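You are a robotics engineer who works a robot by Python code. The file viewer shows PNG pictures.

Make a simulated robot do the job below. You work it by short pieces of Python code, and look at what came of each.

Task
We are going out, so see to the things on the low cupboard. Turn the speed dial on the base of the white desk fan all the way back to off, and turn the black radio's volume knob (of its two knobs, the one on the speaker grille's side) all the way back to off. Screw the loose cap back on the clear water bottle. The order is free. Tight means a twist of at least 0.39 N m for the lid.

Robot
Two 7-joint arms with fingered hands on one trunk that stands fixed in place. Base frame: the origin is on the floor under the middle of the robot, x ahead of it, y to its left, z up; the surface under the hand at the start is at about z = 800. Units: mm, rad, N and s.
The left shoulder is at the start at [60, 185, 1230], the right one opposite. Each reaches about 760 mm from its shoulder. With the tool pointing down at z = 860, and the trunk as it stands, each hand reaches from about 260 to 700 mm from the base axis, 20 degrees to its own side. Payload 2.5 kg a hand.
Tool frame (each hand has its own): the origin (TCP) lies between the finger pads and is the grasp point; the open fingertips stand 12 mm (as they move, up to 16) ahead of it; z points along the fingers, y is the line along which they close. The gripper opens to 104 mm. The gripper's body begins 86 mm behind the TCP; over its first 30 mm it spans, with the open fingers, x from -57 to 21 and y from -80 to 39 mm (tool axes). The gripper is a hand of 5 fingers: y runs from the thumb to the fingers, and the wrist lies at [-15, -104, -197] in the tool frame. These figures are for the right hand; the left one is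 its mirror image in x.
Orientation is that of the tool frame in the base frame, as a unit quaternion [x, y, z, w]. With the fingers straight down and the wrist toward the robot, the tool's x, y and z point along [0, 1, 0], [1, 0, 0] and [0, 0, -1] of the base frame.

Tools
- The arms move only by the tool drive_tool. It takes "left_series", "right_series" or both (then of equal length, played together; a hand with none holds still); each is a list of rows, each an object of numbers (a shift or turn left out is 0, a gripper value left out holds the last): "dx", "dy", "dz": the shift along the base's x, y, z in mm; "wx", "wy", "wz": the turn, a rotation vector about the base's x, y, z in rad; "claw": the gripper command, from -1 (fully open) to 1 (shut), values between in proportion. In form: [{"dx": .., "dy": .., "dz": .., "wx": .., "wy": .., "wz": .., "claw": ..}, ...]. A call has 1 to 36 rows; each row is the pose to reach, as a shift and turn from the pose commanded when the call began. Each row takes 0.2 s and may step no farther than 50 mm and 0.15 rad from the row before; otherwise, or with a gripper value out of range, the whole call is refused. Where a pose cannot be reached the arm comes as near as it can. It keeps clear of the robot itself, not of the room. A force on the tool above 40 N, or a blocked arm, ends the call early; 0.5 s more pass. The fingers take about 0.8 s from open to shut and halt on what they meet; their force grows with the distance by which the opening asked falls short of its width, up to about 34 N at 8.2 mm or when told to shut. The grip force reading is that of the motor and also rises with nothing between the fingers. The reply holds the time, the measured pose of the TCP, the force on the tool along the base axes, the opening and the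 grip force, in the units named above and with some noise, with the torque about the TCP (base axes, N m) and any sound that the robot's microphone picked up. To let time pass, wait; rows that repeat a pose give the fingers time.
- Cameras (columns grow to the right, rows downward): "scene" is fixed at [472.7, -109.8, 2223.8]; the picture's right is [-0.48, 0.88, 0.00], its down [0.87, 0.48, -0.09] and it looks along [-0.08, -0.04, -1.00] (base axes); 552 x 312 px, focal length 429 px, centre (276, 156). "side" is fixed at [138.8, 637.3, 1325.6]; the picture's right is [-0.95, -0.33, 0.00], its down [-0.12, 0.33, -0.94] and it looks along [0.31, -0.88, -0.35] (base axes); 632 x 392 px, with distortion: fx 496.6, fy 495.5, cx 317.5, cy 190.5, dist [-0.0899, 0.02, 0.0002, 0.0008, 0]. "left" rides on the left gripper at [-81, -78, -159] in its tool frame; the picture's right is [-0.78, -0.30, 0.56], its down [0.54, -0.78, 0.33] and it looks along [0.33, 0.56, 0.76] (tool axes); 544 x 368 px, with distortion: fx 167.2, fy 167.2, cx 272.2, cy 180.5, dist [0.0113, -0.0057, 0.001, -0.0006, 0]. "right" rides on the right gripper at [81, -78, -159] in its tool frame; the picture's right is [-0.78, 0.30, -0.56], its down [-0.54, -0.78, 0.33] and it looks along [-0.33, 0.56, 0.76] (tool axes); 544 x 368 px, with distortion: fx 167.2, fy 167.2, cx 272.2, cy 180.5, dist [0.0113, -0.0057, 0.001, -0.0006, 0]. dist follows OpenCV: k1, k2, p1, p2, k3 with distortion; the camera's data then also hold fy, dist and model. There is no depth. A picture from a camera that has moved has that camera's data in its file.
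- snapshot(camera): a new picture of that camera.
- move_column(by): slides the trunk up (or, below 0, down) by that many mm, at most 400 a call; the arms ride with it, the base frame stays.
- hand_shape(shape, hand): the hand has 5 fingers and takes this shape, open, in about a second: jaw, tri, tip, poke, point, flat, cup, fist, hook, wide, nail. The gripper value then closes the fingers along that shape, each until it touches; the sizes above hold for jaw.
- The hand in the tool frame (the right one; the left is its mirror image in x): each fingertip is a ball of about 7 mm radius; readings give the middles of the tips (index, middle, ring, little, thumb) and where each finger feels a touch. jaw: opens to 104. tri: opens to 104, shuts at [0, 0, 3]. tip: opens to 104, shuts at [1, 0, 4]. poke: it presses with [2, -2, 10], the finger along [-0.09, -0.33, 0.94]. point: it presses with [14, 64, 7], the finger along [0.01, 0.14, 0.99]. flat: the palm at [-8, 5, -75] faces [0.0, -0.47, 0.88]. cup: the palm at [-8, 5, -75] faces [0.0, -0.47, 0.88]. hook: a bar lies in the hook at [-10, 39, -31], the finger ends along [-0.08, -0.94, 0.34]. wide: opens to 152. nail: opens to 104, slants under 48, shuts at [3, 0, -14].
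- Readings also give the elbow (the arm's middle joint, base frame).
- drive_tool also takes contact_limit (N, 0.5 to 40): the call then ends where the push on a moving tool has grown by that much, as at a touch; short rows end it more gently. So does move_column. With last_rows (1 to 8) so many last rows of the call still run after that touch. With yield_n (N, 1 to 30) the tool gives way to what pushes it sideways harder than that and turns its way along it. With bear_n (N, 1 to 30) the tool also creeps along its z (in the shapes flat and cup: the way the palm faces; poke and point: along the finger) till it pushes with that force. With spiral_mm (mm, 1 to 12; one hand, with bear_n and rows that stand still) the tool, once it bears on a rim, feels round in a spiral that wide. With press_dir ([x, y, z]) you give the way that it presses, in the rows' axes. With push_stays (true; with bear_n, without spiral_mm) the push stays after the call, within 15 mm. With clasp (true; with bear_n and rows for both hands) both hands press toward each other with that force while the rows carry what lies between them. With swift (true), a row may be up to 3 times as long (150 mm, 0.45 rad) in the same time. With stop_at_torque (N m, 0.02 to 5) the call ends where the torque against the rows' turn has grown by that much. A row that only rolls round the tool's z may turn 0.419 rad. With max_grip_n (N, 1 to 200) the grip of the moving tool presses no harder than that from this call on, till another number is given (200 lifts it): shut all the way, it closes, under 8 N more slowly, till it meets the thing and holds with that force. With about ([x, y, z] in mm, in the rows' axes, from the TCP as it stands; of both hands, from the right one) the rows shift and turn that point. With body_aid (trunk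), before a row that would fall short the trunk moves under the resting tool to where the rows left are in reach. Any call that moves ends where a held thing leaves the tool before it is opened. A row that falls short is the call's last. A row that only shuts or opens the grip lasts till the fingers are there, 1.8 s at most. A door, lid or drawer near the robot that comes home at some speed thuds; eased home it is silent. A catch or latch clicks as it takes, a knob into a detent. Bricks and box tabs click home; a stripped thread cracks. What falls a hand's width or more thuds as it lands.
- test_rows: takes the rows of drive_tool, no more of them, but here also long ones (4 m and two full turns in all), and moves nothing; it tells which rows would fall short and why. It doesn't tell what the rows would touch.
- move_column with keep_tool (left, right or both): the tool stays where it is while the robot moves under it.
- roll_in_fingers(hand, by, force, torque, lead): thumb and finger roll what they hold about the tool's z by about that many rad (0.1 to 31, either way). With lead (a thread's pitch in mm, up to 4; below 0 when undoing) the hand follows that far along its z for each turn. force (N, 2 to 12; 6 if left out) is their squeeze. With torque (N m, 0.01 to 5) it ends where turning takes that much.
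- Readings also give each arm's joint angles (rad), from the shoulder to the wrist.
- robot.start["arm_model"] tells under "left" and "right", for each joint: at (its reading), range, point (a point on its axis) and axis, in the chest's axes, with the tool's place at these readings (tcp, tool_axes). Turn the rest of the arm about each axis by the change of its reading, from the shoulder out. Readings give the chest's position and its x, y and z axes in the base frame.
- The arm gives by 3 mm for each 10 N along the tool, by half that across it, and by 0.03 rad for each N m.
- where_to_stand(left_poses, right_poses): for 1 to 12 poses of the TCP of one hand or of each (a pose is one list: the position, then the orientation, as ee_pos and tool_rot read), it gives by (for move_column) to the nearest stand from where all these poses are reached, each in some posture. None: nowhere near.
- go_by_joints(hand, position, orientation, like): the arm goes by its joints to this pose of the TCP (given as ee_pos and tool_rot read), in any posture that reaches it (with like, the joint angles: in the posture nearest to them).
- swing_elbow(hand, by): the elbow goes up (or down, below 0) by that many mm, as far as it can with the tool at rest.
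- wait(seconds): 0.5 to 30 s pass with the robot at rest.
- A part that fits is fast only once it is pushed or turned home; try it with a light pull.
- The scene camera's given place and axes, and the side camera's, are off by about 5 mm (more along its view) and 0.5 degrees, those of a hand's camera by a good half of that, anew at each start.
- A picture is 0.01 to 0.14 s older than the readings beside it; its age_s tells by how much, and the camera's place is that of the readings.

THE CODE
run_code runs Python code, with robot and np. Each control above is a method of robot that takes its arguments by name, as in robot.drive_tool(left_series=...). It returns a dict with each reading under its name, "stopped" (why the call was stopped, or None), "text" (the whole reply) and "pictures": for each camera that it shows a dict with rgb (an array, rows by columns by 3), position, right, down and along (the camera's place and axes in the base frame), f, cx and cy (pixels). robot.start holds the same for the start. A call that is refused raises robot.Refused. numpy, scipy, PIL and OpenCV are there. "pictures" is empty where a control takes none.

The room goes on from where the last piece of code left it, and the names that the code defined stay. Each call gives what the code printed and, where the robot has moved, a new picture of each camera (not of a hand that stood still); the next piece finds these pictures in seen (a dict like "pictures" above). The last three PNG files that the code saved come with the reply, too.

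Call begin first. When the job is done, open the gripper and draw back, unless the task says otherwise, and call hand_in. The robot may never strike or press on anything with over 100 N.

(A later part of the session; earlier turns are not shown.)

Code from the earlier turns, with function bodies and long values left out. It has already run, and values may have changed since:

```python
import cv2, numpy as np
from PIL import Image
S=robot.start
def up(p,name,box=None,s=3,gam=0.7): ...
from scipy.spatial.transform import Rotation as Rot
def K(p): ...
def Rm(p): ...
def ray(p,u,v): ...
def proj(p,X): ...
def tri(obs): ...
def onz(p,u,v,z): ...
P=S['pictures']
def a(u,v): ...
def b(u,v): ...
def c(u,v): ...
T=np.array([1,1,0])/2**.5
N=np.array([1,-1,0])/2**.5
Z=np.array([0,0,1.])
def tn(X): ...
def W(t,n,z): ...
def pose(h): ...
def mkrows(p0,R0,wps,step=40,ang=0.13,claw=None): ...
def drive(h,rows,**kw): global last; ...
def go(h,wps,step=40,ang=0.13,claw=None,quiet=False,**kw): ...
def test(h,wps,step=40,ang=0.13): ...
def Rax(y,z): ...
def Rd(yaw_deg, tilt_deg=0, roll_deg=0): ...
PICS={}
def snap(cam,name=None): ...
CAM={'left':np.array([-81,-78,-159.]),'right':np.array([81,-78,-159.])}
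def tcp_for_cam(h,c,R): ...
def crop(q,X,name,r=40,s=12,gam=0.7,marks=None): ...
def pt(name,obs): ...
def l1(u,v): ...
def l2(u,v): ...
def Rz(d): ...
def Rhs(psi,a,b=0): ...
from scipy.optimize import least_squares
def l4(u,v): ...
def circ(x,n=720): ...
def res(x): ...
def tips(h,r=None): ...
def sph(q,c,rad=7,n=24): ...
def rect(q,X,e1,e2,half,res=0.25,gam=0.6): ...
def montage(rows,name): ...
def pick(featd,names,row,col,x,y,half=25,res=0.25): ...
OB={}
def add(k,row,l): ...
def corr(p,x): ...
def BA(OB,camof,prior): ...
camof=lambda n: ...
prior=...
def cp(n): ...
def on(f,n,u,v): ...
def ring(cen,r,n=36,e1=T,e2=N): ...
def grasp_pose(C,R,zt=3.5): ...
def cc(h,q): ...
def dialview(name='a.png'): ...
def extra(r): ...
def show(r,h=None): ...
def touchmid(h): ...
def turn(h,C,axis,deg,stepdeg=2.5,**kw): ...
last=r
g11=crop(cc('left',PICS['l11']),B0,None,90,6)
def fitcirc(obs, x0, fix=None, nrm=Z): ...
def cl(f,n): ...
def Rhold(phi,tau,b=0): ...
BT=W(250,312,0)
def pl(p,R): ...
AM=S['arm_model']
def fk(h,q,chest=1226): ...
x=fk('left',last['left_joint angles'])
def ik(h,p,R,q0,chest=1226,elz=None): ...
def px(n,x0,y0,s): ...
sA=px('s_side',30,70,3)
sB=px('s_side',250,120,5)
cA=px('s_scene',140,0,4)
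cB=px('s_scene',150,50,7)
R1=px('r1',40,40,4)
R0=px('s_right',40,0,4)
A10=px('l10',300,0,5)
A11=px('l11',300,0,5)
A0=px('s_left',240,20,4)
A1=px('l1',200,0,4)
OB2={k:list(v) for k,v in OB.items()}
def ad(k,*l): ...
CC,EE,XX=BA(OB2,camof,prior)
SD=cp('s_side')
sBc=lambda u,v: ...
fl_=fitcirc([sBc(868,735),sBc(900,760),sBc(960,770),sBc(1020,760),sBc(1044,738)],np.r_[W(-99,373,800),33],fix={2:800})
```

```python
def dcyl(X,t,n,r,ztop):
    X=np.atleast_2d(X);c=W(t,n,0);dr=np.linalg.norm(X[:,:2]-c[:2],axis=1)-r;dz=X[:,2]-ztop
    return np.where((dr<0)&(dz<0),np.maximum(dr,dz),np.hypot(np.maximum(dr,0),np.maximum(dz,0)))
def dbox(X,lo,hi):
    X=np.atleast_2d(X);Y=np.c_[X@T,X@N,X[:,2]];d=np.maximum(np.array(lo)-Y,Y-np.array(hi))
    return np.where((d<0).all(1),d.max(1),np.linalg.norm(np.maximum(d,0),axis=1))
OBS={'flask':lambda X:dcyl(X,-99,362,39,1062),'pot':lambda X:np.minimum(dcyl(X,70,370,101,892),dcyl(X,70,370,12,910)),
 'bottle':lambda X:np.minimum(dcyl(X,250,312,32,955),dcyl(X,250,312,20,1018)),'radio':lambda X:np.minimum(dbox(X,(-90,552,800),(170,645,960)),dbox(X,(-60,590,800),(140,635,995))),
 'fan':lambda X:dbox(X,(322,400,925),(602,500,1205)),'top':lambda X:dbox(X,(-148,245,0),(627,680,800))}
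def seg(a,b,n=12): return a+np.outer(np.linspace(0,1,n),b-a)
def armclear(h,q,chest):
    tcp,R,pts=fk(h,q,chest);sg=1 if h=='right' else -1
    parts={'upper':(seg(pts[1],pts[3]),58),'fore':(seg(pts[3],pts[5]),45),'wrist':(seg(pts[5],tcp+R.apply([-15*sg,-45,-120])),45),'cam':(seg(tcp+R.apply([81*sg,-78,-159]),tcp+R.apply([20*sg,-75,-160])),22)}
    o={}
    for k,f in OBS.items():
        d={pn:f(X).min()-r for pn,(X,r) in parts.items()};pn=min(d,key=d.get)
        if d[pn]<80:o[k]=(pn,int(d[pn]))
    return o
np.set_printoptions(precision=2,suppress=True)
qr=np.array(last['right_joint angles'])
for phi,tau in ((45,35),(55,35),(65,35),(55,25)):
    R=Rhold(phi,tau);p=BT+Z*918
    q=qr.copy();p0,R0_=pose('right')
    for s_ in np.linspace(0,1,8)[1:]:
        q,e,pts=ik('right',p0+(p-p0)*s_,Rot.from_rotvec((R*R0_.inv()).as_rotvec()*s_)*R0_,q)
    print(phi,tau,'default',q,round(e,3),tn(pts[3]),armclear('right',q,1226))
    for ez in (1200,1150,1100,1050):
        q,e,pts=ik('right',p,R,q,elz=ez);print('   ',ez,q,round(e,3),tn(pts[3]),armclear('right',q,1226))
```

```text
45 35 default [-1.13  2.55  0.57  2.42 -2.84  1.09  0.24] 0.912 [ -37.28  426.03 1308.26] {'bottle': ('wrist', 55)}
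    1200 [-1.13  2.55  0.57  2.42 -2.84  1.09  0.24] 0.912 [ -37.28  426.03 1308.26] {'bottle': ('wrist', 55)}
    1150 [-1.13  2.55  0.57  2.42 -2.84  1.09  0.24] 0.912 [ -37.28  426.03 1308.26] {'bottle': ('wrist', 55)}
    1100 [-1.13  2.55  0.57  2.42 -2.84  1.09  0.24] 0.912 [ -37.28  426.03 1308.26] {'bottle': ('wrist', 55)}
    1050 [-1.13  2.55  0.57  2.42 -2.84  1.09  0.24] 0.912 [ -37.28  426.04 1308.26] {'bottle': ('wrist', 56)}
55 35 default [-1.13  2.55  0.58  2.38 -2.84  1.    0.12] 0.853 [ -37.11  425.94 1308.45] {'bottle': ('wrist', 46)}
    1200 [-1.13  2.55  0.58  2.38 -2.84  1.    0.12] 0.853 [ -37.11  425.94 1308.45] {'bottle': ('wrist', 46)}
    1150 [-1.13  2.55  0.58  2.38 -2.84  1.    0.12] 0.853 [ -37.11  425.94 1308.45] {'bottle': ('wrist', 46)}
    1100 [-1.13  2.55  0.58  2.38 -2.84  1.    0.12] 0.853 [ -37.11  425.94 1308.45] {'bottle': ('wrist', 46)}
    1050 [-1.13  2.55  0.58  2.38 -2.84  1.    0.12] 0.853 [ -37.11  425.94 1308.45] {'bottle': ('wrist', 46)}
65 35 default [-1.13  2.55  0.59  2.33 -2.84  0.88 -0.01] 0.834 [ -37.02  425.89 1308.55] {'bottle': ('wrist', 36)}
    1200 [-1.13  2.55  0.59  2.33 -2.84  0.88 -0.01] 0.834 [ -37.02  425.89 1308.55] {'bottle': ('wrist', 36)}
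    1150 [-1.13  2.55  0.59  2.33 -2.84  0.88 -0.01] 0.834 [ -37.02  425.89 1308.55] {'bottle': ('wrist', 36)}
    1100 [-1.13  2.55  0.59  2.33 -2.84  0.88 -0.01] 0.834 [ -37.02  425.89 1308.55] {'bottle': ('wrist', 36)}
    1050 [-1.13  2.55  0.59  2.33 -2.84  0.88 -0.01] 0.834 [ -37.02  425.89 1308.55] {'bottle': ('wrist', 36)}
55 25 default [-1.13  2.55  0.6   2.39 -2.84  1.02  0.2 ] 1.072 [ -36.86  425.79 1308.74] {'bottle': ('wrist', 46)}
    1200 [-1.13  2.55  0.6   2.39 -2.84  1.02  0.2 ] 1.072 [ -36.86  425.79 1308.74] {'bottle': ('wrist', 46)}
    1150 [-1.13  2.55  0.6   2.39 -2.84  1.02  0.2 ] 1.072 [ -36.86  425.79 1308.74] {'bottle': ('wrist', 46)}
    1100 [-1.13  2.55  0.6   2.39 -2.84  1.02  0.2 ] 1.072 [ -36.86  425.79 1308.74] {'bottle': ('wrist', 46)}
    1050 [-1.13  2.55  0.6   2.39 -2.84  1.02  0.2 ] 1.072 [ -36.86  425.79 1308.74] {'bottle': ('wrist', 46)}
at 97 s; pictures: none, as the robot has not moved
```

```python
import time
rng=np.random.default_rng(0)
def allik(h,p,R,chest,n=14,show_=True):
    rg=np.array(AM[h]['range']);sols=[]
    for i in range(n):
        q0=rng.uniform(rg[:,0]*.7+rg[:,1]*.3,rg[:,0]*.2+rg[:,1]*.8) if i%2 else rng.uniform(rg[:,0],rg[:,1])
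        q,e,pts=ik(h,p,R,q0,chest)
        if e<0.01: sols.append((q,pts[3]))
    sols.sort(key=lambda s:s[1][2])
    if show_:
        for q,el in sols: print('   ',q,'marg %.2f'%np.min(np.minimum(q-rg[:,0],rg[:,1]-q)),'el',el.round(),armclear(h,q,chest))
    return sols
t0=time.time()
for phi,tau in ((45,35),(60,35)):
    print(phi,tau);allik('right',BT+Z*918,Rhold(phi,tau),1226)
print(time.time()-t0)
```

```text
45 35
    [-0.44  0.01 -0.42  2.23 -0.55 -0.78  1.59] marg 0.28 el [ -37. -180.  973.] {'pot': ('wrist', 41), 'bottle': ('wrist', 41)}
    [-0.02  0.54 -0.9   2.23 -0.63 -1.18  2.27] marg 0.28 el [  67. -310.  986.] {'flask': ('upper', 22), 'pot': ('wrist', 41), 'bottle': ('wrist', 41)}
    [-0.57 -0.38 -0.22  2.23 -0.26 -0.61  0.98] marg 0.02 el [ -57.  -80. 1005.] {'pot': ('wrist', 41), 'bottle': ('wrist', 41)}
    [ 1.11  0.61 -2.12  2.23  2.84  1.65  0.01] marg 0.02 el [ 263. -325. 1115.] {'flask': ('upper', 7), 'pot': ('wrist', 41), 'bottle': ('wrist', 41)}
    [ 1.26  0.52 -2.27  2.23 -0.21 -1.69 -2.98] marg 0.02 el [ 286. -306. 1140.] {'flask': ('upper', 39), 'pot': ('wrist', 41), 'bottle': ('wrist', 41)}
60 35
    [-0.39  0.1  -0.25  2.24  0.04 -0.74  1.13] marg 0.27 el [ -25. -208.  970.] {'pot': ('wrist', 37), 'bottle': ('wrist', 41)}
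    [-0.32  0.33 -0.39  2.24 -0.12 -0.75  1.49] marg 0.27 el [  -3. -264.  975.] {'flask': ('fore', 61), 'pot': ('wrist', 37), 'bottle': ('wrist', 41)}
    [-0.45 -0.26 -0.06  2.24  0.26 -0.8   0.59] marg 0.14 el [ -35. -115.  982.] {'pot': ('wrist', 37), 'bottle': ('wrist', 41)}
    [-0.45 -0.31 -0.04  2.24  0.29 -0.81  0.51] marg 0.09 el [ -34. -102.  986.] {'pot': ('wrist', 37), 'bottle': ('wrist', 41)}
    [-0.45 -0.34 -0.02  2.24 -2.84  0.82 -2.66] marg 0.02 el [-33. -95. 988.] {'pot': ('wrist', 37), 'bottle': ('wrist', 41)}
    [-0.45 -0.34 -0.02  2.24 -2.84  0.82 -2.66] marg 0.02 el [-33. -95. 988.] {'pot': ('wrist', 37), 'bottle': ('wrist', 41)}
    [-0.45 -0.38  0.    2.24 -2.82  0.84 -2.72] marg 0.02 el [-32. -85. 992.] {'pot': ('wrist', 37), 'bottle': ('wrist', 41)}
    [-0.45 -0.38  0.    2.24  0.32 -0.84  0.42] marg 0.02 el [-32. -85. 992.] {'pot': ('wrist', 37), 'bottle': ('wrist', 41)}
    [-0.1   0.65 -0.7   2.24  2.82  0.84 -1.12] marg 0.04 el [  54. -338. 1003.] {'flask': ('fore', 9), 'pot': ('wrist', 37), 'bottle': ('wrist', 41)}
    [ 1.07  0.85 -2.03  2.24 -0.45 -1.2   2.98] marg 0.02 el [ 224. -376. 1127.] {'flask': ('fore', -16), 'pot': ('wrist', 37), 'bottle': ('wrist', 41)}
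7.863024950027466
at 97 s; pictures: none, as the robot has not moved
```

```python
KN=W(-12,545,857)
for yaw,tilt in ((-70,5),(-85,5)):
    R=Rd(yaw,tilt);p=KN+Z*21-R.apply([14,63,0])
    for ch in (1226,1326):
        print(yaw,tilt,ch,tn(p));allik('right',p,R,ch,n=10)
        q,e,pts=ik('right',p,R,qr,ch);print('  near now',q,round(e,3),pts[3].round(),armclear('right',q,ch))
```

```text
-70 5 1226 [  1.84 482.2  872.51]
    [-0.09 -0.06  0.22  2.16 -0.63 -1.59  0.82] marg 0.34 el [  55. -173.  956.] {'flask': ('fore', 33), 'pot': ('wrist', 51)}
    [-0.13  0.23  0.06  2.16 -0.46 -1.74  1.08] marg 0.26 el [  45. -247.  963.] {'flask': ('fore', 4), 'pot': ('wrist', 51)}
    [-0.1   0.66 -0.21  2.16 -0.12 -1.87  1.52] marg 0.13 el [  59. -347. 1009.] {'flask': ('fore', -44), 'pot': ('wrist', 51)}
    [ 0.32  1.12 -0.85  2.16  0.3  -1.82  2.08] marg 0.18 el [ 114. -421. 1105.] {'flask': ('fore', -29), 'pot': ('wrist', 51)}
    [ 0.8   1.21 -1.41  2.16  0.46 -1.74  2.28] marg 0.26 el [ 144. -430. 1149.] {'flask': ('fore', -11), 'pot': ('wrist', 51)}
    [ 1.06  1.21 -1.71  2.16  0.52 -1.7   2.37] marg 0.31 el [ 158. -430. 1168.] {'flask': ('fore', -3), 'pot': ('wrist', 51)}
    [ 1.08  1.21 -1.73  2.16  0.52 -1.7   2.37] marg 0.31 el [ 159. -430. 1169.] {'flask': ('fore', -2), 'pot': ('wrist', 51)}
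  near now [ 0.31  1.11 -0.83  2.16 -2.84  1.83 -1.07] 0.0 [ 113. -420. 1103.] {'flask': ('fore', -29), 'pot': ('wrist', 51)}
-70 5 1326 [  1.84 482.2  872.51]
    [-0.2   0.18  0.03  1.84 -0.52 -1.41  1.28] marg 0.58 el [  26. -233. 1062.] {'flask': ('fore', 10), 'pot': ('wrist', 51)}
    [-0.05  0.73 -0.51  1.84 -0.12 -1.6   1.84] marg 0.41 el [  66. -358. 1118.] {'flask': ('fore', -21), 'pot': ('wrist', 51)}
    [ 0.01  0.8  -0.63  1.84 -0.05 -1.6   1.93] marg 0.40 el [  79. -371. 1131.] {'flask': ('fore', -18), 'pot': ('wrist', 51)}
    [ 1.15  0.96 -2.14  1.84  0.48 -1.44  2.65] marg 0.35 el [ 210. -396. 1246.] {'flask': ('fore', 28), 'pot': ('wrist', 51)}
    [ 1.3   0.88 -2.37  1.84  0.56 -1.37  2.76] marg 0.20 el [ 233. -384. 1264.] {'flask': ('fore', 36), 'pot': ('wrist', 51)}
  near now [ 0.67  1.03 -1.52  1.84 -2.84  1.54 -0.75] 0.0 [ 158. -406. 1204.] {'flask': ('fore', 10), 'pot': ('wrist', 51)}
-85 5 1226 [ 17.62 487.92 872.51]
    [ 0.08 -0.17  0.23  2.   -0.88 -1.67  0.98] marg 0.23 el [ 101. -143.  962.] {'flask': ('fore', 66), 'pot': ('wrist', 51), 'radio': ('wrist', 74)}
    [ 0.15 -0.38  0.4   2.   -1.02 -1.49  0.85] marg 0.02 el [116. -92. 978.] {'flask': ('wrist', 74), 'pot': ('wrist', 51), 'radio': ('wrist', 74)}
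    [ 0.15 -0.38  0.4   2.    2.13  1.48 -2.3 ] marg 0.02 el [116. -92. 978.] {'flask': ('wrist', 74), 'pot': ('wrist', 51), 'radio': ('wrist', 74)}
    [ 0.9   1.06 -1.43  2.    0.63 -1.89  2.45] marg 0.12 el [ 179. -411. 1136.] {'flask': ('fore', 0), 'pot': ('wrist', 51), 'radio': ('wrist', 74)}
    [ 0.92  1.06 -1.44  2.    0.63 -1.89  2.46] marg 0.12 el [ 180. -411. 1137.] {'flask': ('fore', 1), 'pot': ('wrist', 51), 'radio': ('wrist', 74)}
    [ 1.67  0.9  -2.38  2.    0.96 -1.56  2.78] marg 0.18 el [ 239. -388. 1229.] {'flask': ('fore', 57), 'pot': ('wrist', 51), 'radio': ('wrist', 74)}
  near now [ 0.58  1.   -1.02  2.   -2.69  1.99 -0.86] 0.0 [ 156. -402. 1097.] {'flask': ('fore', -23), 'pot': ('wrist', 51), 'radio': ('wrist', 74)}
-85 5 1326 [ 17.62 487.92 872.51]
    [-0.03  0.19 -0.07  1.69 -0.55 -1.63  1.52] marg 0.38 el [  72. -233. 1060.] {'flask': ('fore', 17), 'pot': ('wrist', 51), 'radio': ('wrist', 74)}
    [ 0.05 -0.3   0.41  1.69 -0.96 -1.27  1.15] marg 0.10 el [  92. -112. 1067.] {'flask': ('wrist', 74), 'pot': ('wrist', 51), 'radio': ('wrist', 74)}
    [ 0.09 -0.38  0.5   1.69 -1.02 -1.2   1.1 ] marg 0.02 el [ 101.  -93. 1075.] {'flask': ('wrist', 74), 'pot': ('wrist', 51), 'radio': ('wrist', 74)}
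    [ 0.09 -0.38  0.5   1.69  2.13  1.2  -2.05] marg 0.02 el [ 101.  -93. 1075.] {'flask': ('wrist', 74), 'pot': ('wrist', 51), 'radio': ('wrist', 74)}
    [ 0.02  0.43 -0.32  1.69  2.84  1.74 -1.38] marg 0.02 el [  84. -293. 1079.] {'flask': ('fore', -18), 'pot': ('wrist', 51), 'radio': ('wrist', 74)}
    [ 0.02  0.43 -0.32  1.69  2.84  1.74 -1.38] marg 0.02 el [  84. -293. 1079.] {'flask': ('fore', -18), 'pot': ('wrist', 51), 'radio': ('wrist', 74)}
    [ 0.02  0.44 -0.33  1.69 -0.3  -1.74  1.77] marg 0.27 el [  85. -293. 1079.] {'flask': ('fore', -19), 'pot': ('wrist', 51), 'radio': ('wrist', 74)}
    [ 0.14  0.64 -0.6   1.69 -0.04 -1.78  2.01] marg 0.23 el [ 108. -338. 1108.] {'flask': ('fore', -18), 'pot': ('wrist', 51), 'radio': ('wrist', 74)}
  near now [ 0.47  0.85 -1.12  1.69 -2.84  1.74 -0.8 ] 0.0 [ 155. -376. 1159.] {'flask': ('fore', 9), 'pot': ('wrist', 51), 'radio': ('wrist', 74)}
at 97 s; pictures: none, as the robot has not moved
```

```python
def Rk(lean,al,side=-1):
    # lean>0: hand swings to the left (+t) = counterclockwise seen from the front
    a_=np.radians(al);R=Rax(side*T,N*np.sin(a_)-Z*np.cos(a_))
    return Rot.from_rotvec(-N*np.radians(lean))*R
print(tn(Rk(30,0).apply([0,0,-100])))
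def follow(h,q,wps,chest,p0=None,R0=None,n=6,verbose=True):
    if p0 is None: p0,R0,_=fk(h,q,chest)
    for p,R in wps:
        for s_ in np.linspace(0,1,n+1)[1:]:
            q,e,pts=ik(h,p0+(p-p0)*s_,Rot.from_rotvec((R*R0.inv()).as_rotvec()*s_)*R0,q,chest)
        p0,R0=p,R
        if verbose: print('  ',q,round(e,3),'el',tn(pts[3]).round(),'wr',tn(pts[5]).round(),armclear(h,q,chest))
    return q
for al in (20,):
  for lean in (-55,-20):
    R=Rk(lean,al)
    print(al,lean);allik('right',KN,R,1326,n=10)
wps=[(W(50,480,1130),Rd(-70)),(W(0,500,1100),Rk(-35,20)),(KN,Rk(-35,20)),(KN,Rk(-55,20)),(KN,Rk(-20,20))]
follow('right',qr,wps,1226)
test('right',wps)
```

```text
[50.  -0.  86.6]
20 -55
    [ 0.06 -0.    0.87  1.57  0.26 -1.35  1.72] marg 0.40 el [  88. -200. 1057.] {'flask': ('fore', -57), 'pot': ('wrist', 62), 'radio': ('wrist', 17)}
    [ 0.58 -0.21  1.54  1.57 -0.2  -1.37  1.12] marg 0.19 el [ 209. -148. 1103.] {'flask': ('fore', -26), 'pot': ('wrist', 62), 'radio': ('wrist', 17)}
    [-0.34  0.73  0.09  1.57  0.79 -0.9   2.52] marg 0.48 el [  13. -367. 1131.] {'flask': ('fore', -19), 'pot': ('wrist', 62), 'radio': ('wrist', 17)}
    [ 0.83 -0.18  1.84  1.57  2.75  1.29 -2.27] marg 0.11 el [ 255. -155. 1140.] {'flask': ('fore', -11), 'pot': ('wrist', 62), 'radio': ('wrist', 17)}
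    [-0.21  1.14 -0.46  1.57 -2.25  0.57 -0.18] marg 0.61 el [  53. -427. 1205.] {'flask': ('fore', 2), 'pot': ('wrist', 62), 'radio': ('wrist', 17)}
    [ 0.02  1.26 -0.82  1.57 -2.28  0.46  0.  ] marg 0.59 el [  76. -437. 1229.] {'flask': ('fore', 6), 'pot': ('wrist', 62), 'radio': ('wrist', 17)}
    [ 0.28  1.31 -1.16  1.57 -2.32  0.39  0.15] marg 0.54 el [  92. -441. 1243.] {'flask': ('fore', 9), 'pot': ('wrist', 62), 'radio': ('wrist', 17)}
    [ 0.63  1.32 -1.6   1.57 -2.41  0.33  0.34] marg 0.45 el [ 110. -442. 1257.] {'flask': ('fore', 11), 'pot': ('wrist', 62), 'radio': ('wrist', 17)}
    [ 0.72  1.32 -1.7   1.57 -2.44  0.31  0.39] marg 0.42 el [ 115. -442. 1260.] {'flask': ('fore', 11), 'pot': ('wrist', 62), 'radio': ('wrist', 17)}
20 -20
    [ 0.07  0.14  0.3   1.54 -0.29 -1.54  2.21] marg 0.46 el [  97. -230. 1062.] {'flask': ('fore', -19), 'pot': ('wrist', 46), 'radio': ('wrist', 18)}
    [ 0.05  0.21  0.23  1.54 -0.22 -1.56  2.28] marg 0.45 el [  92. -247. 1064.] {'flask': ('fore', -29), 'pot': ('wrist', 46), 'radio': ('wrist', 18)}
    [ 0.35 -0.28  0.88  1.54 -0.76 -1.28  1.75] marg 0.13 el [ 161. -126. 1082.] {'flask': ('fore', 40), 'pot': ('wrist', 46), 'radio': ('wrist', 18)}
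    [ 0.52 -0.38  1.15  1.54  2.23  1.12 -1.54] marg 0.02 el [ 196. -101. 1107.] {'flask': ('fore', 55), 'pot': ('wrist', 46), 'radio': ('wrist', 18)}
    [ 1.16 -0.36  2.05  1.54 -1.3  -0.57  1.24] marg 0.04 el [ 294. -105. 1215.] {'flask': ('wrist', 73), 'pot': ('wrist', 46), 'radio': ('wrist', 18)}
    [ 0.8   1.07 -1.54  1.54  0.81 -1.23 -2.98] marg 0.02 el [ 167. -412. 1223.] {'flask': ('fore', 37), 'pot': ('wrist', 46), 'radio': ('wrist', 18)}
    [ 0.87  1.06 -1.64  1.54 -2.3   1.2   0.19] marg 0.56 el [ 173. -411. 1230.] {'flask': ('fore', 40), 'pot': ('wrist', 46), 'radio': ('wrist', 18)}
    [ 1.36  0.94 -2.37  1.54 -2.1   0.96  0.39] marg 0.20 el [ 224. -395. 1277.] {'flask': ('fore', 60), 'pot': ('wrist', 46), 'radio': ('wrist', 18)}
   [-0.25  2.43  0.36  2.16 -1.45  1.42 -1.04] 0.0 el [-159.  343. 1424.] wr [  81.  379. 1327.] {}
   [ 0.19  2.13 -0.14  2.24 -1.38  1.3   0.01] 0.0 el [-256.  332. 1368.] wr [ -18.  418. 1308.] {}
   [-1.02  1.97  0.19  1.92 -2.09  0.76  0.38] 0.0 el [-189.  421. 1266.] wr [ -30.  463. 1065.] {'flask': ('fore', 29), 'pot': ('wrist', 53), 'radio': ('wrist', 18)}
   [-0.62  1.72 -0.24  1.9  -2.21  0.39  0.3 ] 0.0 el [-251.  389. 1244.] wr [-100.  463. 1046.] {'flask': ('fore', 11), 'pot': ('wrist', 62), 'radio': ('wrist', 17)}
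   [-1.13  2.3   0.21  1.85 -1.86  0.87  0.42] 0.0 el [-106.  437. 1286.] wr [  25.  463. 1062.] {'flask': ('fore', 62), 'pot': ('wrist', 46), 'radio': ('wrist', 18)}
every row is in reach
right fingertips at the last pose, as now bent (base frame): [[344.0, -437.0, 837.0], [334.0, -425.0, 831.0], [322.0, -412.0, 829.0], [305.0, -399.0, 841.0], [417.0, -354.0, 876.0]]
at 97 s; pictures: scene, side
```

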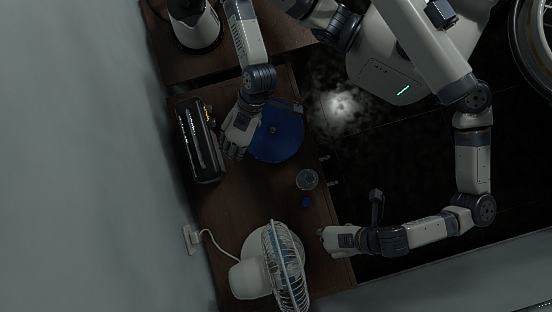

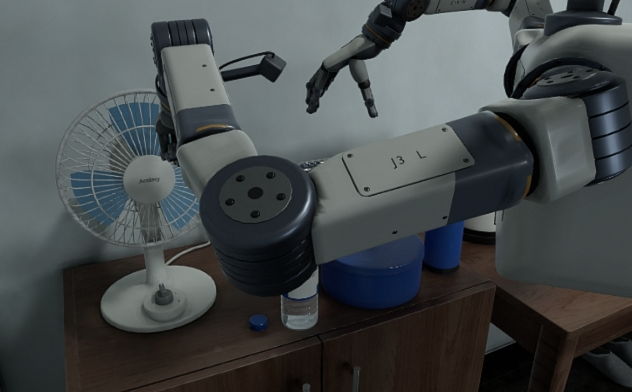

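```python
np.set_printoptions(precision=1,suppress=True)
last=robot.hand_shape(shape='tip',hand='right')
go('right',[(W(50,480,1130),Rd(-70))],claw=0.1)
snap('right','r2')
go('right',[(W(-12,500,1080),Rk(-20,20))])
snap('right','r3')
print(armclear('right',np.array(last['right_joint angles']),last['chest position'][2]))
```

```text
t 100.5 stopped: None
  right tnz [  49.8  479.8 1131.4] F [-0.1, -0.5, 0.0] M [-0.01, 0.0, -0.01] w 45.5 gf 0.0 elbow [-174.7  365.7 1399.3] J [-0.333, 2.299, 0.503, 2.162, -1.525, 1.569, -1.03]
  >> ["right joints allow a turn about the tool's z of: [3.491, -1.571]"]
t 103.0 stopped: None
  right tnz [ -11.9  499.2 1080.1] F [0.7, 1.5, -0.1] M [0.03, -0.03, 0.02] w 45.5 gf 0.1 elbow [-224.9  376.3 1345.6] J [-0.222, 2.039, 0.243, 2.199, -1.503, 1.604, 0.11]
  >> ["right joints allow a turn about the tool's z of: [4.014, -0.698]"]
{}
at 103 s; pictures: scene, right, side
```

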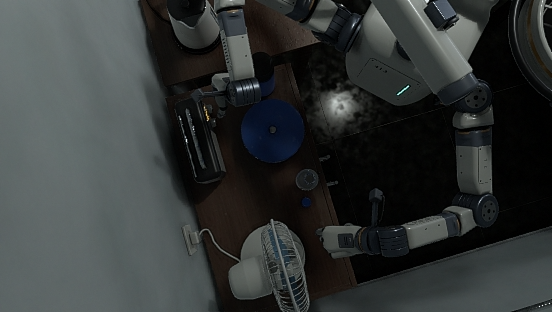

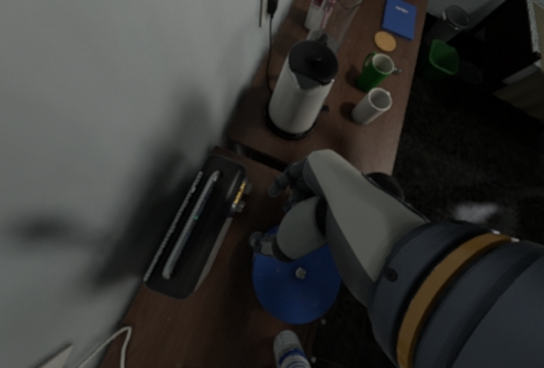

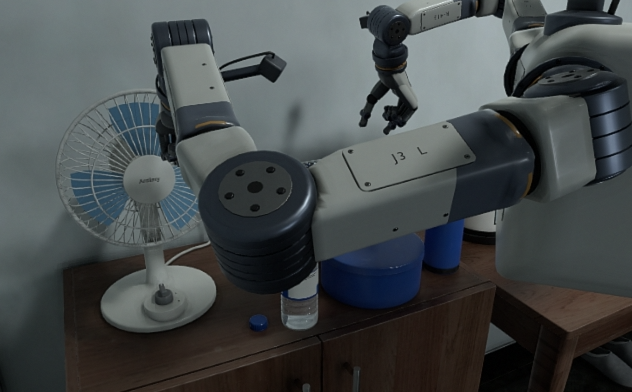

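```python
np.set_printoptions(precision=2,suppress=True)
Rv=Rd(-65,25)
wps=[(W(300,320,1130),Rd(-65,10)),(W(190,420,1090),Rv),(W(150,480,975),Rv)]
for p,R in wps: print(tn(p+R.apply(CAM['left'])))
follow('left',np.array(last['left_joint angles']),wps,1226)
test('left',wps)
```

```text
[ 259.6   194.17 1273.04]
[ 161.05  262.72 1201.14]
[ 121.05  322.72 1086.14]
   [ 1.29  0.56 -0.91  1.85  1.43 -1.3   0.04] 0.0 el [ 429.  -17. 1173.] wr [ 361.  196. 1306.] {}
   [ 1.11  0.24 -1.06  1.81  0.94 -0.97  0.25] 0.0 el [ 380.   49. 1118.] wr [ 265.  258. 1225.] {'fan': ('wrist', 60)}
   [ 0.95  0.02 -1.22  1.44  0.76 -0.68  0.16] 0.0 el [ 323.   79. 1074.] wr [ 225.  318. 1110.] {'bottle': ('wrist', 35), 'fan': ('wrist', 74)}
every row is in reach
left fingertips at the last pose, as now bent (base frame): [[458.0, -263.0, 984.0], [442.0, -209.0, 1015.0], [454.0, -196.0, 1022.0], [463.0, -189.0, 1027.0], [432.0, -207.0, 957.0]]
at 103 s; pictures: scene, side
```

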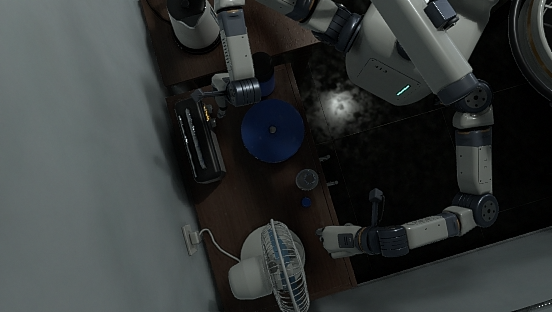

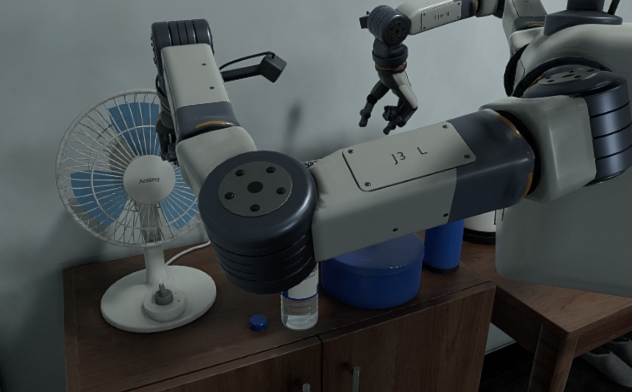

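```python
np.set_printoptions(precision=1,suppress=True)
go('left',[(W(390,210,1222),Rd(-20))])
last=robot.swing_elbow(hand='left',by=90); show(last,'left')
go('right',[(W(-12,490,960),Rk(-20,20))],step=25)
snap('right','r4')
print(armclear('right',np.array(last['right_joint angles']),last['chest position'][2]))
go('right',[(W(10,490,945),Rk(-20,42))],step=25)
snap('right','r5')
print(armclear('right',np.array(last['right_joint angles']),last['chest position'][2]))
k4=crop(cc('right',PICS['r4']),KN,'a.png',50,10,0.5)
k5=crop(cc('right',PICS['r5']),KN,'b.png',50,10,0.5)
```

```text
t 104.6 stopped: None
  left tnz [ 388.3  209.  1221.5] F [0.1, -0.3, 1.1] M [0.01, -0.01, -0.01] w 53.5 gf 0.2 elbow [ 439.   -72.8 1252.8] J [1.663, 0.782, -0.883, 1.934, 1.429, -1.798, 0.723]
  >> ["left joints allow a turn about the tool's z of: [1.92, -2.443]"]
t 106.2 stopped: None
  left tnz [ 388.6  209.5 1221. ] F [-0.9, -0.2, -0.7] M [-0.01, -0.01, -0.01] w 53.5 gf 0.0 elbow [ 414.  -129.5 1337.2] J [2.283, 0.911, -1.676, 1.936, 1.723, -1.353, 0.719]
t 107.7 stopped: None
  right tnz [-11.3 489.3 959.1] F [1.0, -0.3, 0.7] M [-0.02, 0.01, -0.01] w 45.5 gf 0.1 elbow [-184.9  408.4 1315.5] J [-0.663, 2.065, 0.225, 2.236, -1.801, 1.311, 0.374]
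  >> ["right joints allow a turn about the tool's z of: [4.189, -0.873]"]
{'flask': ('wrist', 36)}
t 108.7 stopped: None
  right tnz [ 10.7 491.7 945. ] F [-0.1, 0.5, 0.6] M [0.03, 0.01, 0.01] w 45.5 gf 0.0 elbow [ -89.9  428.9 1304.2] J [-1.056, 2.365, 0.396, 2.283, -2.059, 1.417, 1.1]
  >> ["right joints allow a turn about the tool's z of: [3.665, -0.349]"]
{'flask': ('wrist', 46)}
at 109 s; pictures: scene, right, left, side, a.png, b.png
```

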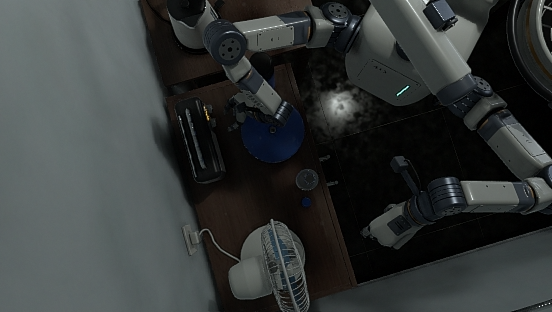

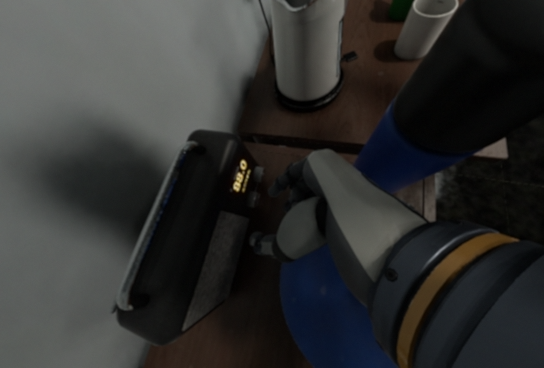

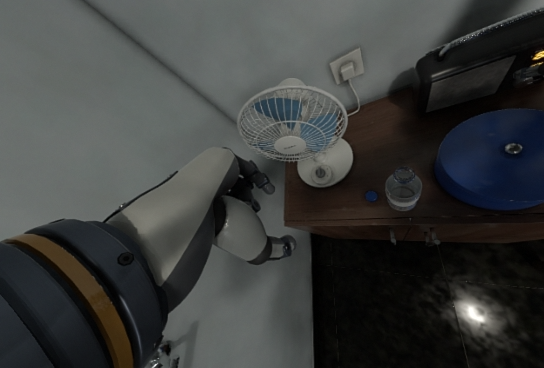

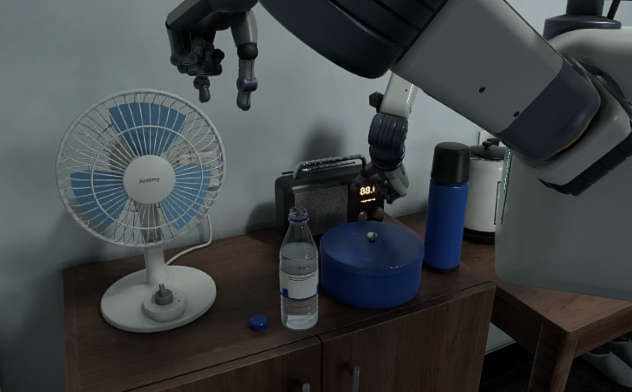

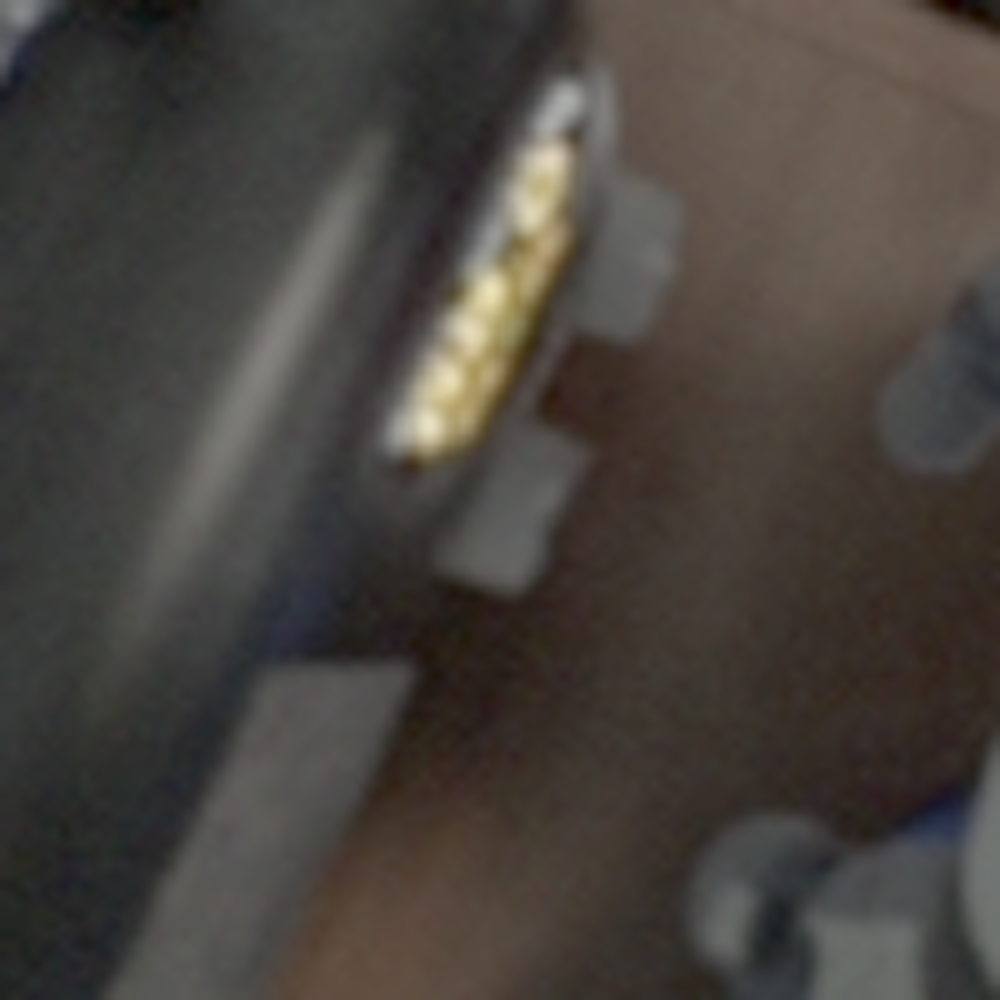

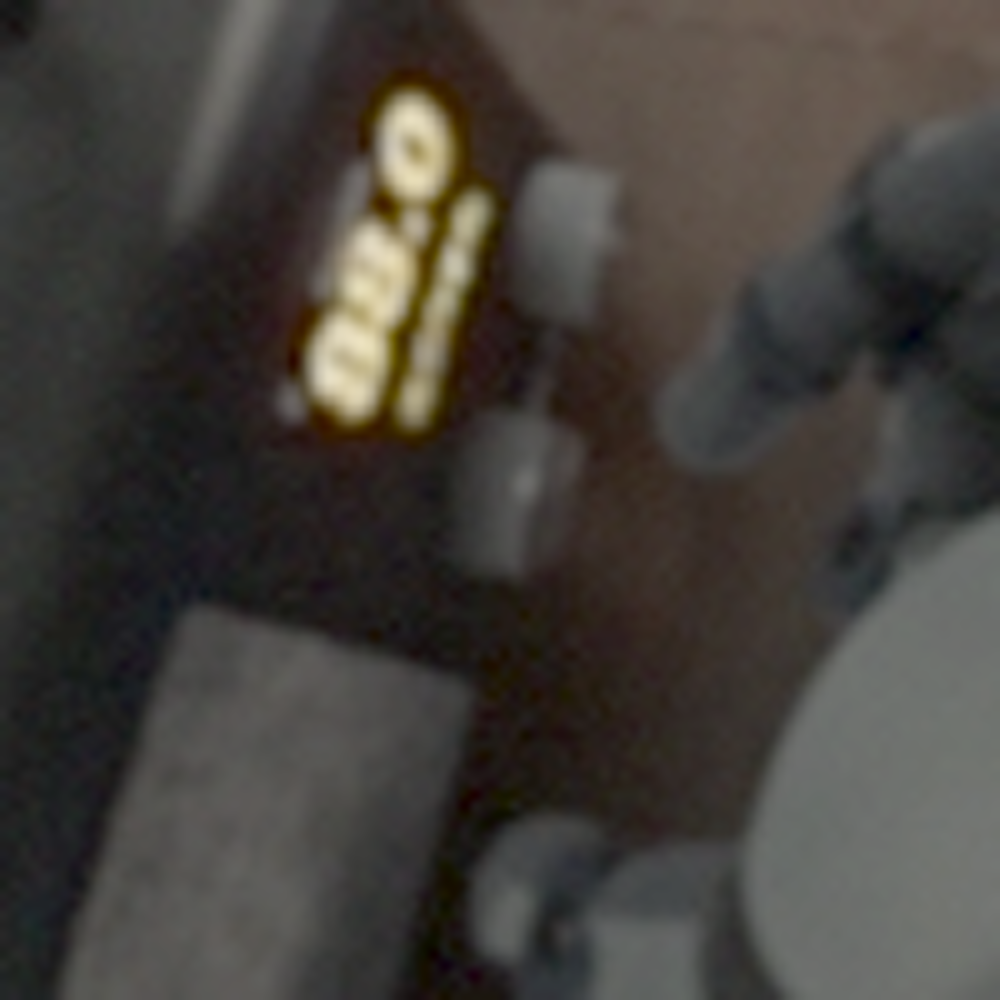

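```python
PICS['s2_side']=snap('side')
RN=['r1','r2','r3','r4','r5','l11','s_side']
def cpx(n): return corr(PICS[n],CC[camof(n)]+EE.get(n,0))
featR={'gTL':(XX['gTL'],-T,-Z),'gBL':(XX['gBL'],-T,-Z),'gTR':(W(22.5,554,936),-T,-Z),'gBR':(W(22.5,554,830),-T,-Z),'disp':(W(-35,553,915),-T,-Z),'pk':(XX['pk'],-T,-N)}
montage([[rect(cpx(n),X,e1,e2,25,0.25,0.5) for n in RN] for X,e1,e2 in featR.values()],'a.png')
im=[]
for n in ['r2','r3','r4','r5']:
    im.append(cv2.resize((255*(PICS[n]['rgb']/255.)**0.5).astype(np.uint8),None,fx=1.5,fy=1.5))
Image.fromarray(np.vstack([np.hstack(im[:2]),np.hstack(im[2:])])).save('b.png')
```

```text
at 109 s; pictures: a.png, b.png
```

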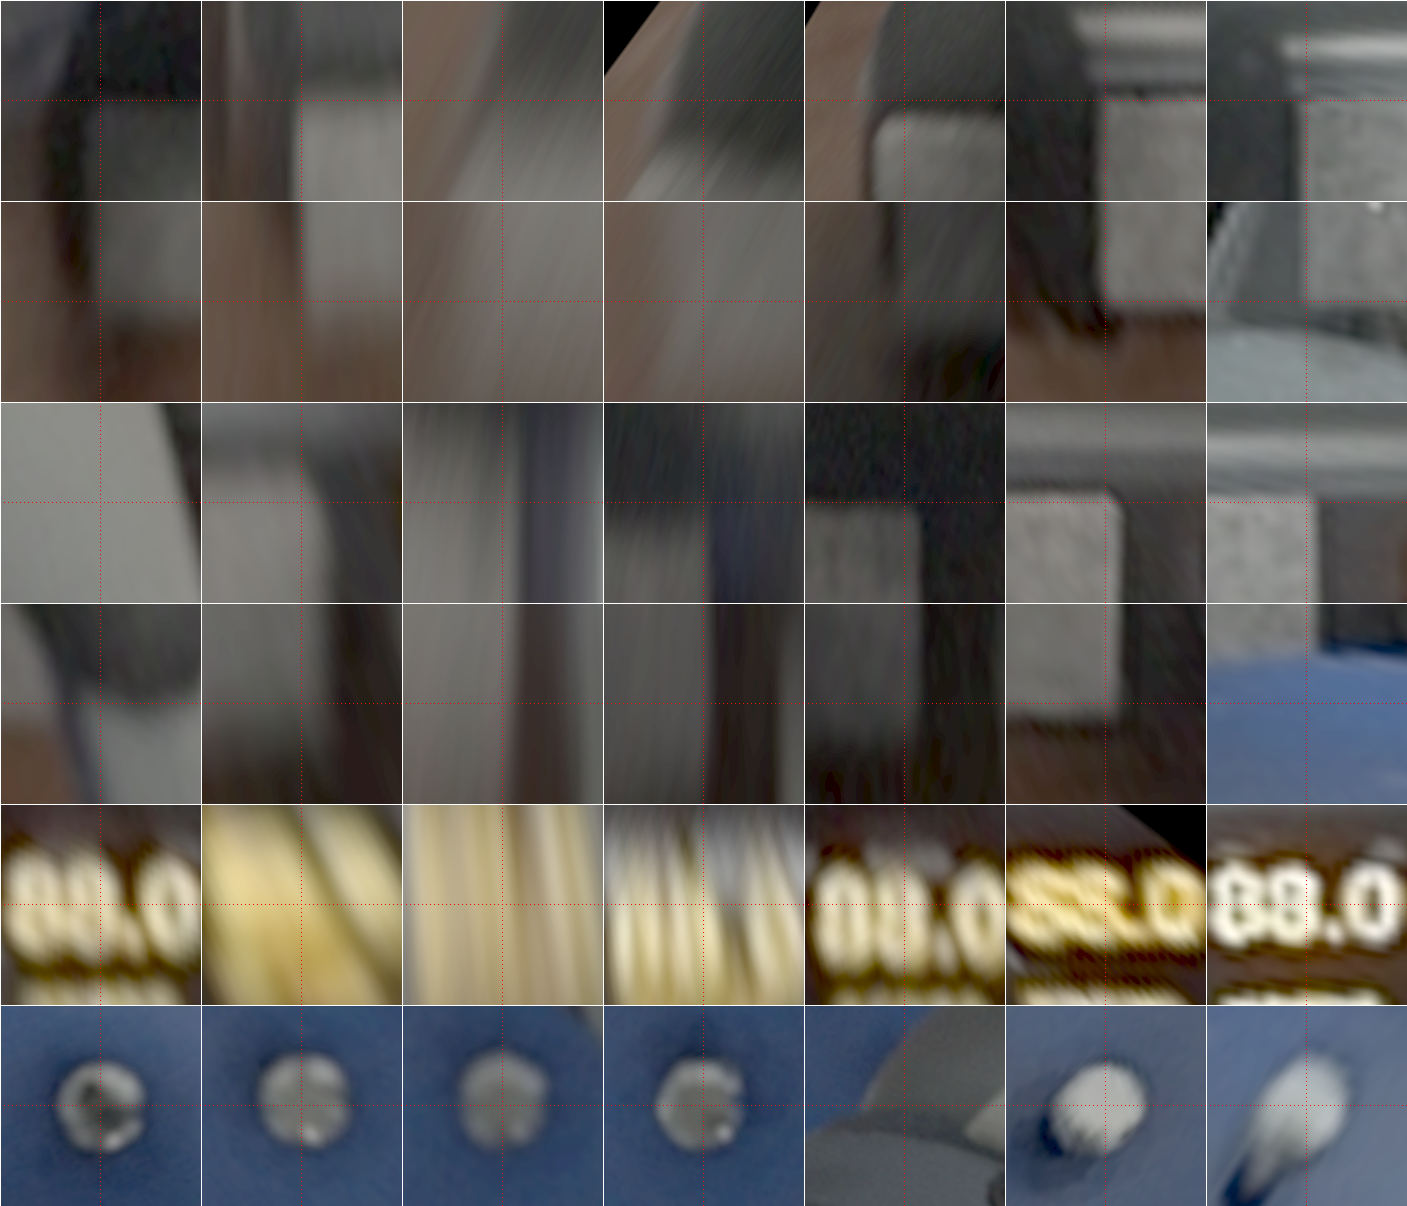

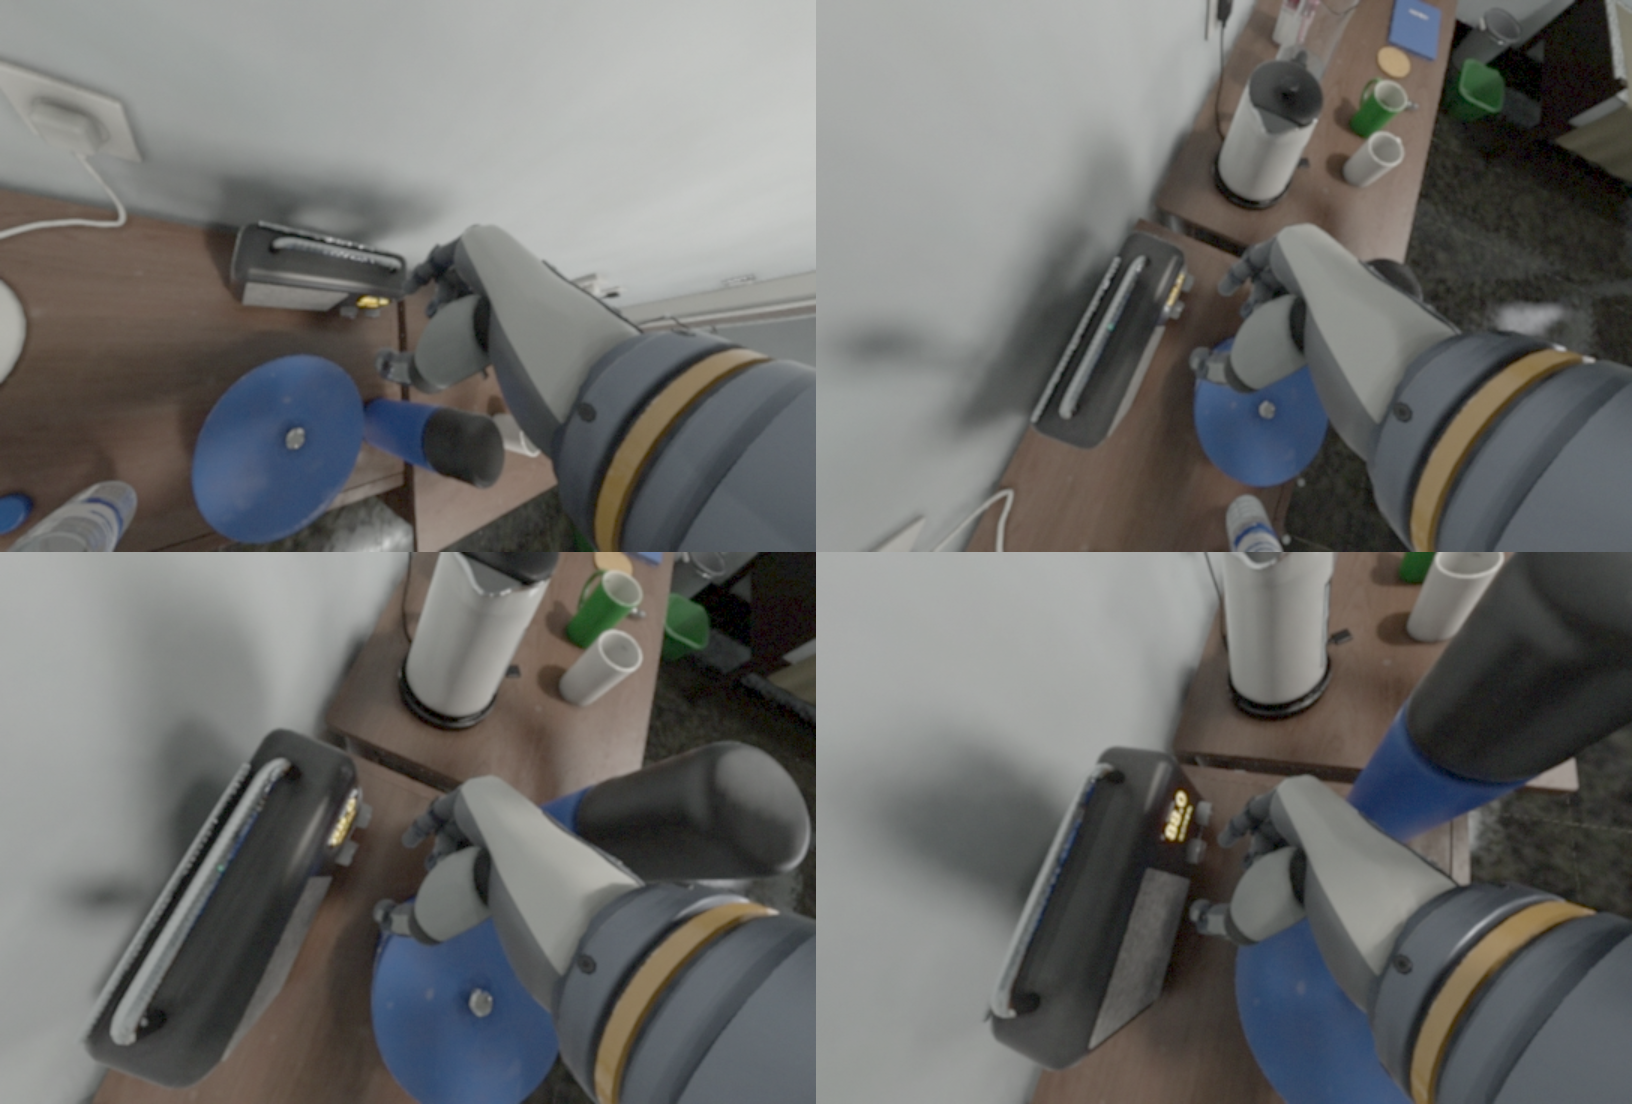

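```python
OB3={k:list(v) for k,v in OB2.items()}
def pickR(row,x,y):
    col=x//201;X,e1,e2=list(featR.values())[row]
    Pw=X+e1*((x-col*201)*.25-25)+e2*((y-row*201)*.25-25)
    return (RN[col],proj(cpx(RN[col]),Pw)[0])
def ad3(k,*l): OB3.setdefault(k,[]).extend(l)
kk=lambda f,n:(lambda u,v:(n,np.array(f(u,v)[1:])))
K4=kk(k4,'r4');K5=kk(k5,'r5')
OB3['gBR']=[A11(437,337),K4(417,662),K5(476,684),pickR(3,332,745)]
OB3['gTR']=[sB(490,322),A11(429,125),K4(266,665),K5(196,603),pickR(2,315,470)]
ad3('gTL',pickR(0,299,90),pickR(0,880,113))
ad3('gBL',pickR(1,302,320),pickR(1,893,350))
ad3('pk',pickR(5,304,1102),pickR(5,503,1101),pickR(5,699,1106))
ad3('zero',pickR(4,170,906),K5(414,146),K4(545,185),pickR(4,1177,901),pickR(4,1377,903))
ad3('eight',pickR(4,35,911),K5(347,368),K4(435,405),pickR(4,1236,904))
CC,EE,XX=BA(OB3,camof,prior)
def knobmk(t,z,r,n0,n1): return np.vstack([ring(W(t,n0,z),r,28,T,Z),ring(W(t,n1,z),r,28,T,Z)])
def kview(names,mk,out='a.png'):
    ims=[]
    for n in names:
        q=cpx(n);d=np.linalg.norm(q['position']-KN);rr=int(np.clip(60*q['f']/d*(1.6 if n=='l11' else 1),18,45))
        im=crop(q,W(-30,545,857),None,rr,12,0.5,marks=mk).im
        ims.append(cv2.resize(im,(540,540),interpolation=cv2.INTER_AREA))
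    while len(ims)%3: ims.append(ims[0]*0)
    Image.fromarray(np.vstack([np.hstack(ims[i:i+3]) for i in range(0,len(ims),3)])).save(out)
kview(['r2','r3','r4','r5','l11','s_side'],np.vstack([knobmk(-12,856,14.5,538,554),knobmk(-58,856,14.5,538,554)]))
```

```text
rms 0.8865388109136023 max 5.113646275926353
left [-1.4  0.7  5.5 -0.6 -4.8 -0.5] +- [0.9 0.6 0.9 1.6 2.1 1.8]
right [ 2.3  0.6 -0.  -1.2 -0.9 -4.5] +- [1.  1.1 1.2 2.8 2.7 2.2]
scene [-1.   0.1 -4.6  7.7 -0.6 -1. ] +- [4.7 4.5 3.9 3.6 3.6 2.8]
side [ 3.1  0.6  8.3  5.5 -7.6  1.3] +- [3.1 2.9 2.1 3.4 3.3 3. ]
1 [435.8 432.4 839.3] +- [1.  0.8 1.4]
2 [436.  406.7 838.5] +- [0.9 0.6 1.2]
hub [ 458.9  401.8 1067. ] +- [1.  0.7 0.9]
cap [319.  329.  815.6] +- [0.7 0.8 1.7]
FL [625.8 246.9 799.1] +- [1.3 1.6 2.1]
seam [238.6 263.5 799.3] +- [0.7 0.6 1.4]
pk [ 69.5 370.6 904.7] +- [0.5 0.5 1.3]
gTL [149.7 553.9 938.8] +- [0.8 0.9 1.4]
gTR [ 19.6 553.  937.4] +- [0.7 0.9 1.5]
gBL [149.8 553.2 829.8] +- [0.9 0.8 1.6]
gBR [ 19.2 552.  828.8] +- [0.7 0.9 2. ]
FR [-146.7  245.6  799.8] +- [1.1 2.  2.3]
vol [-11.9 540.2 857.2] +- [1.1 1.8 2. ]
tune [-57.9 538.7 859.7] +- [0.8 1.8 1.9]
zero [-52.4 551.7 916.6] +- [0.7 1.1 1.7]
eight [-18.1 552.3 915.4] +- [0.7 1.  1.7]
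at 109 s; pictures: a.png
```

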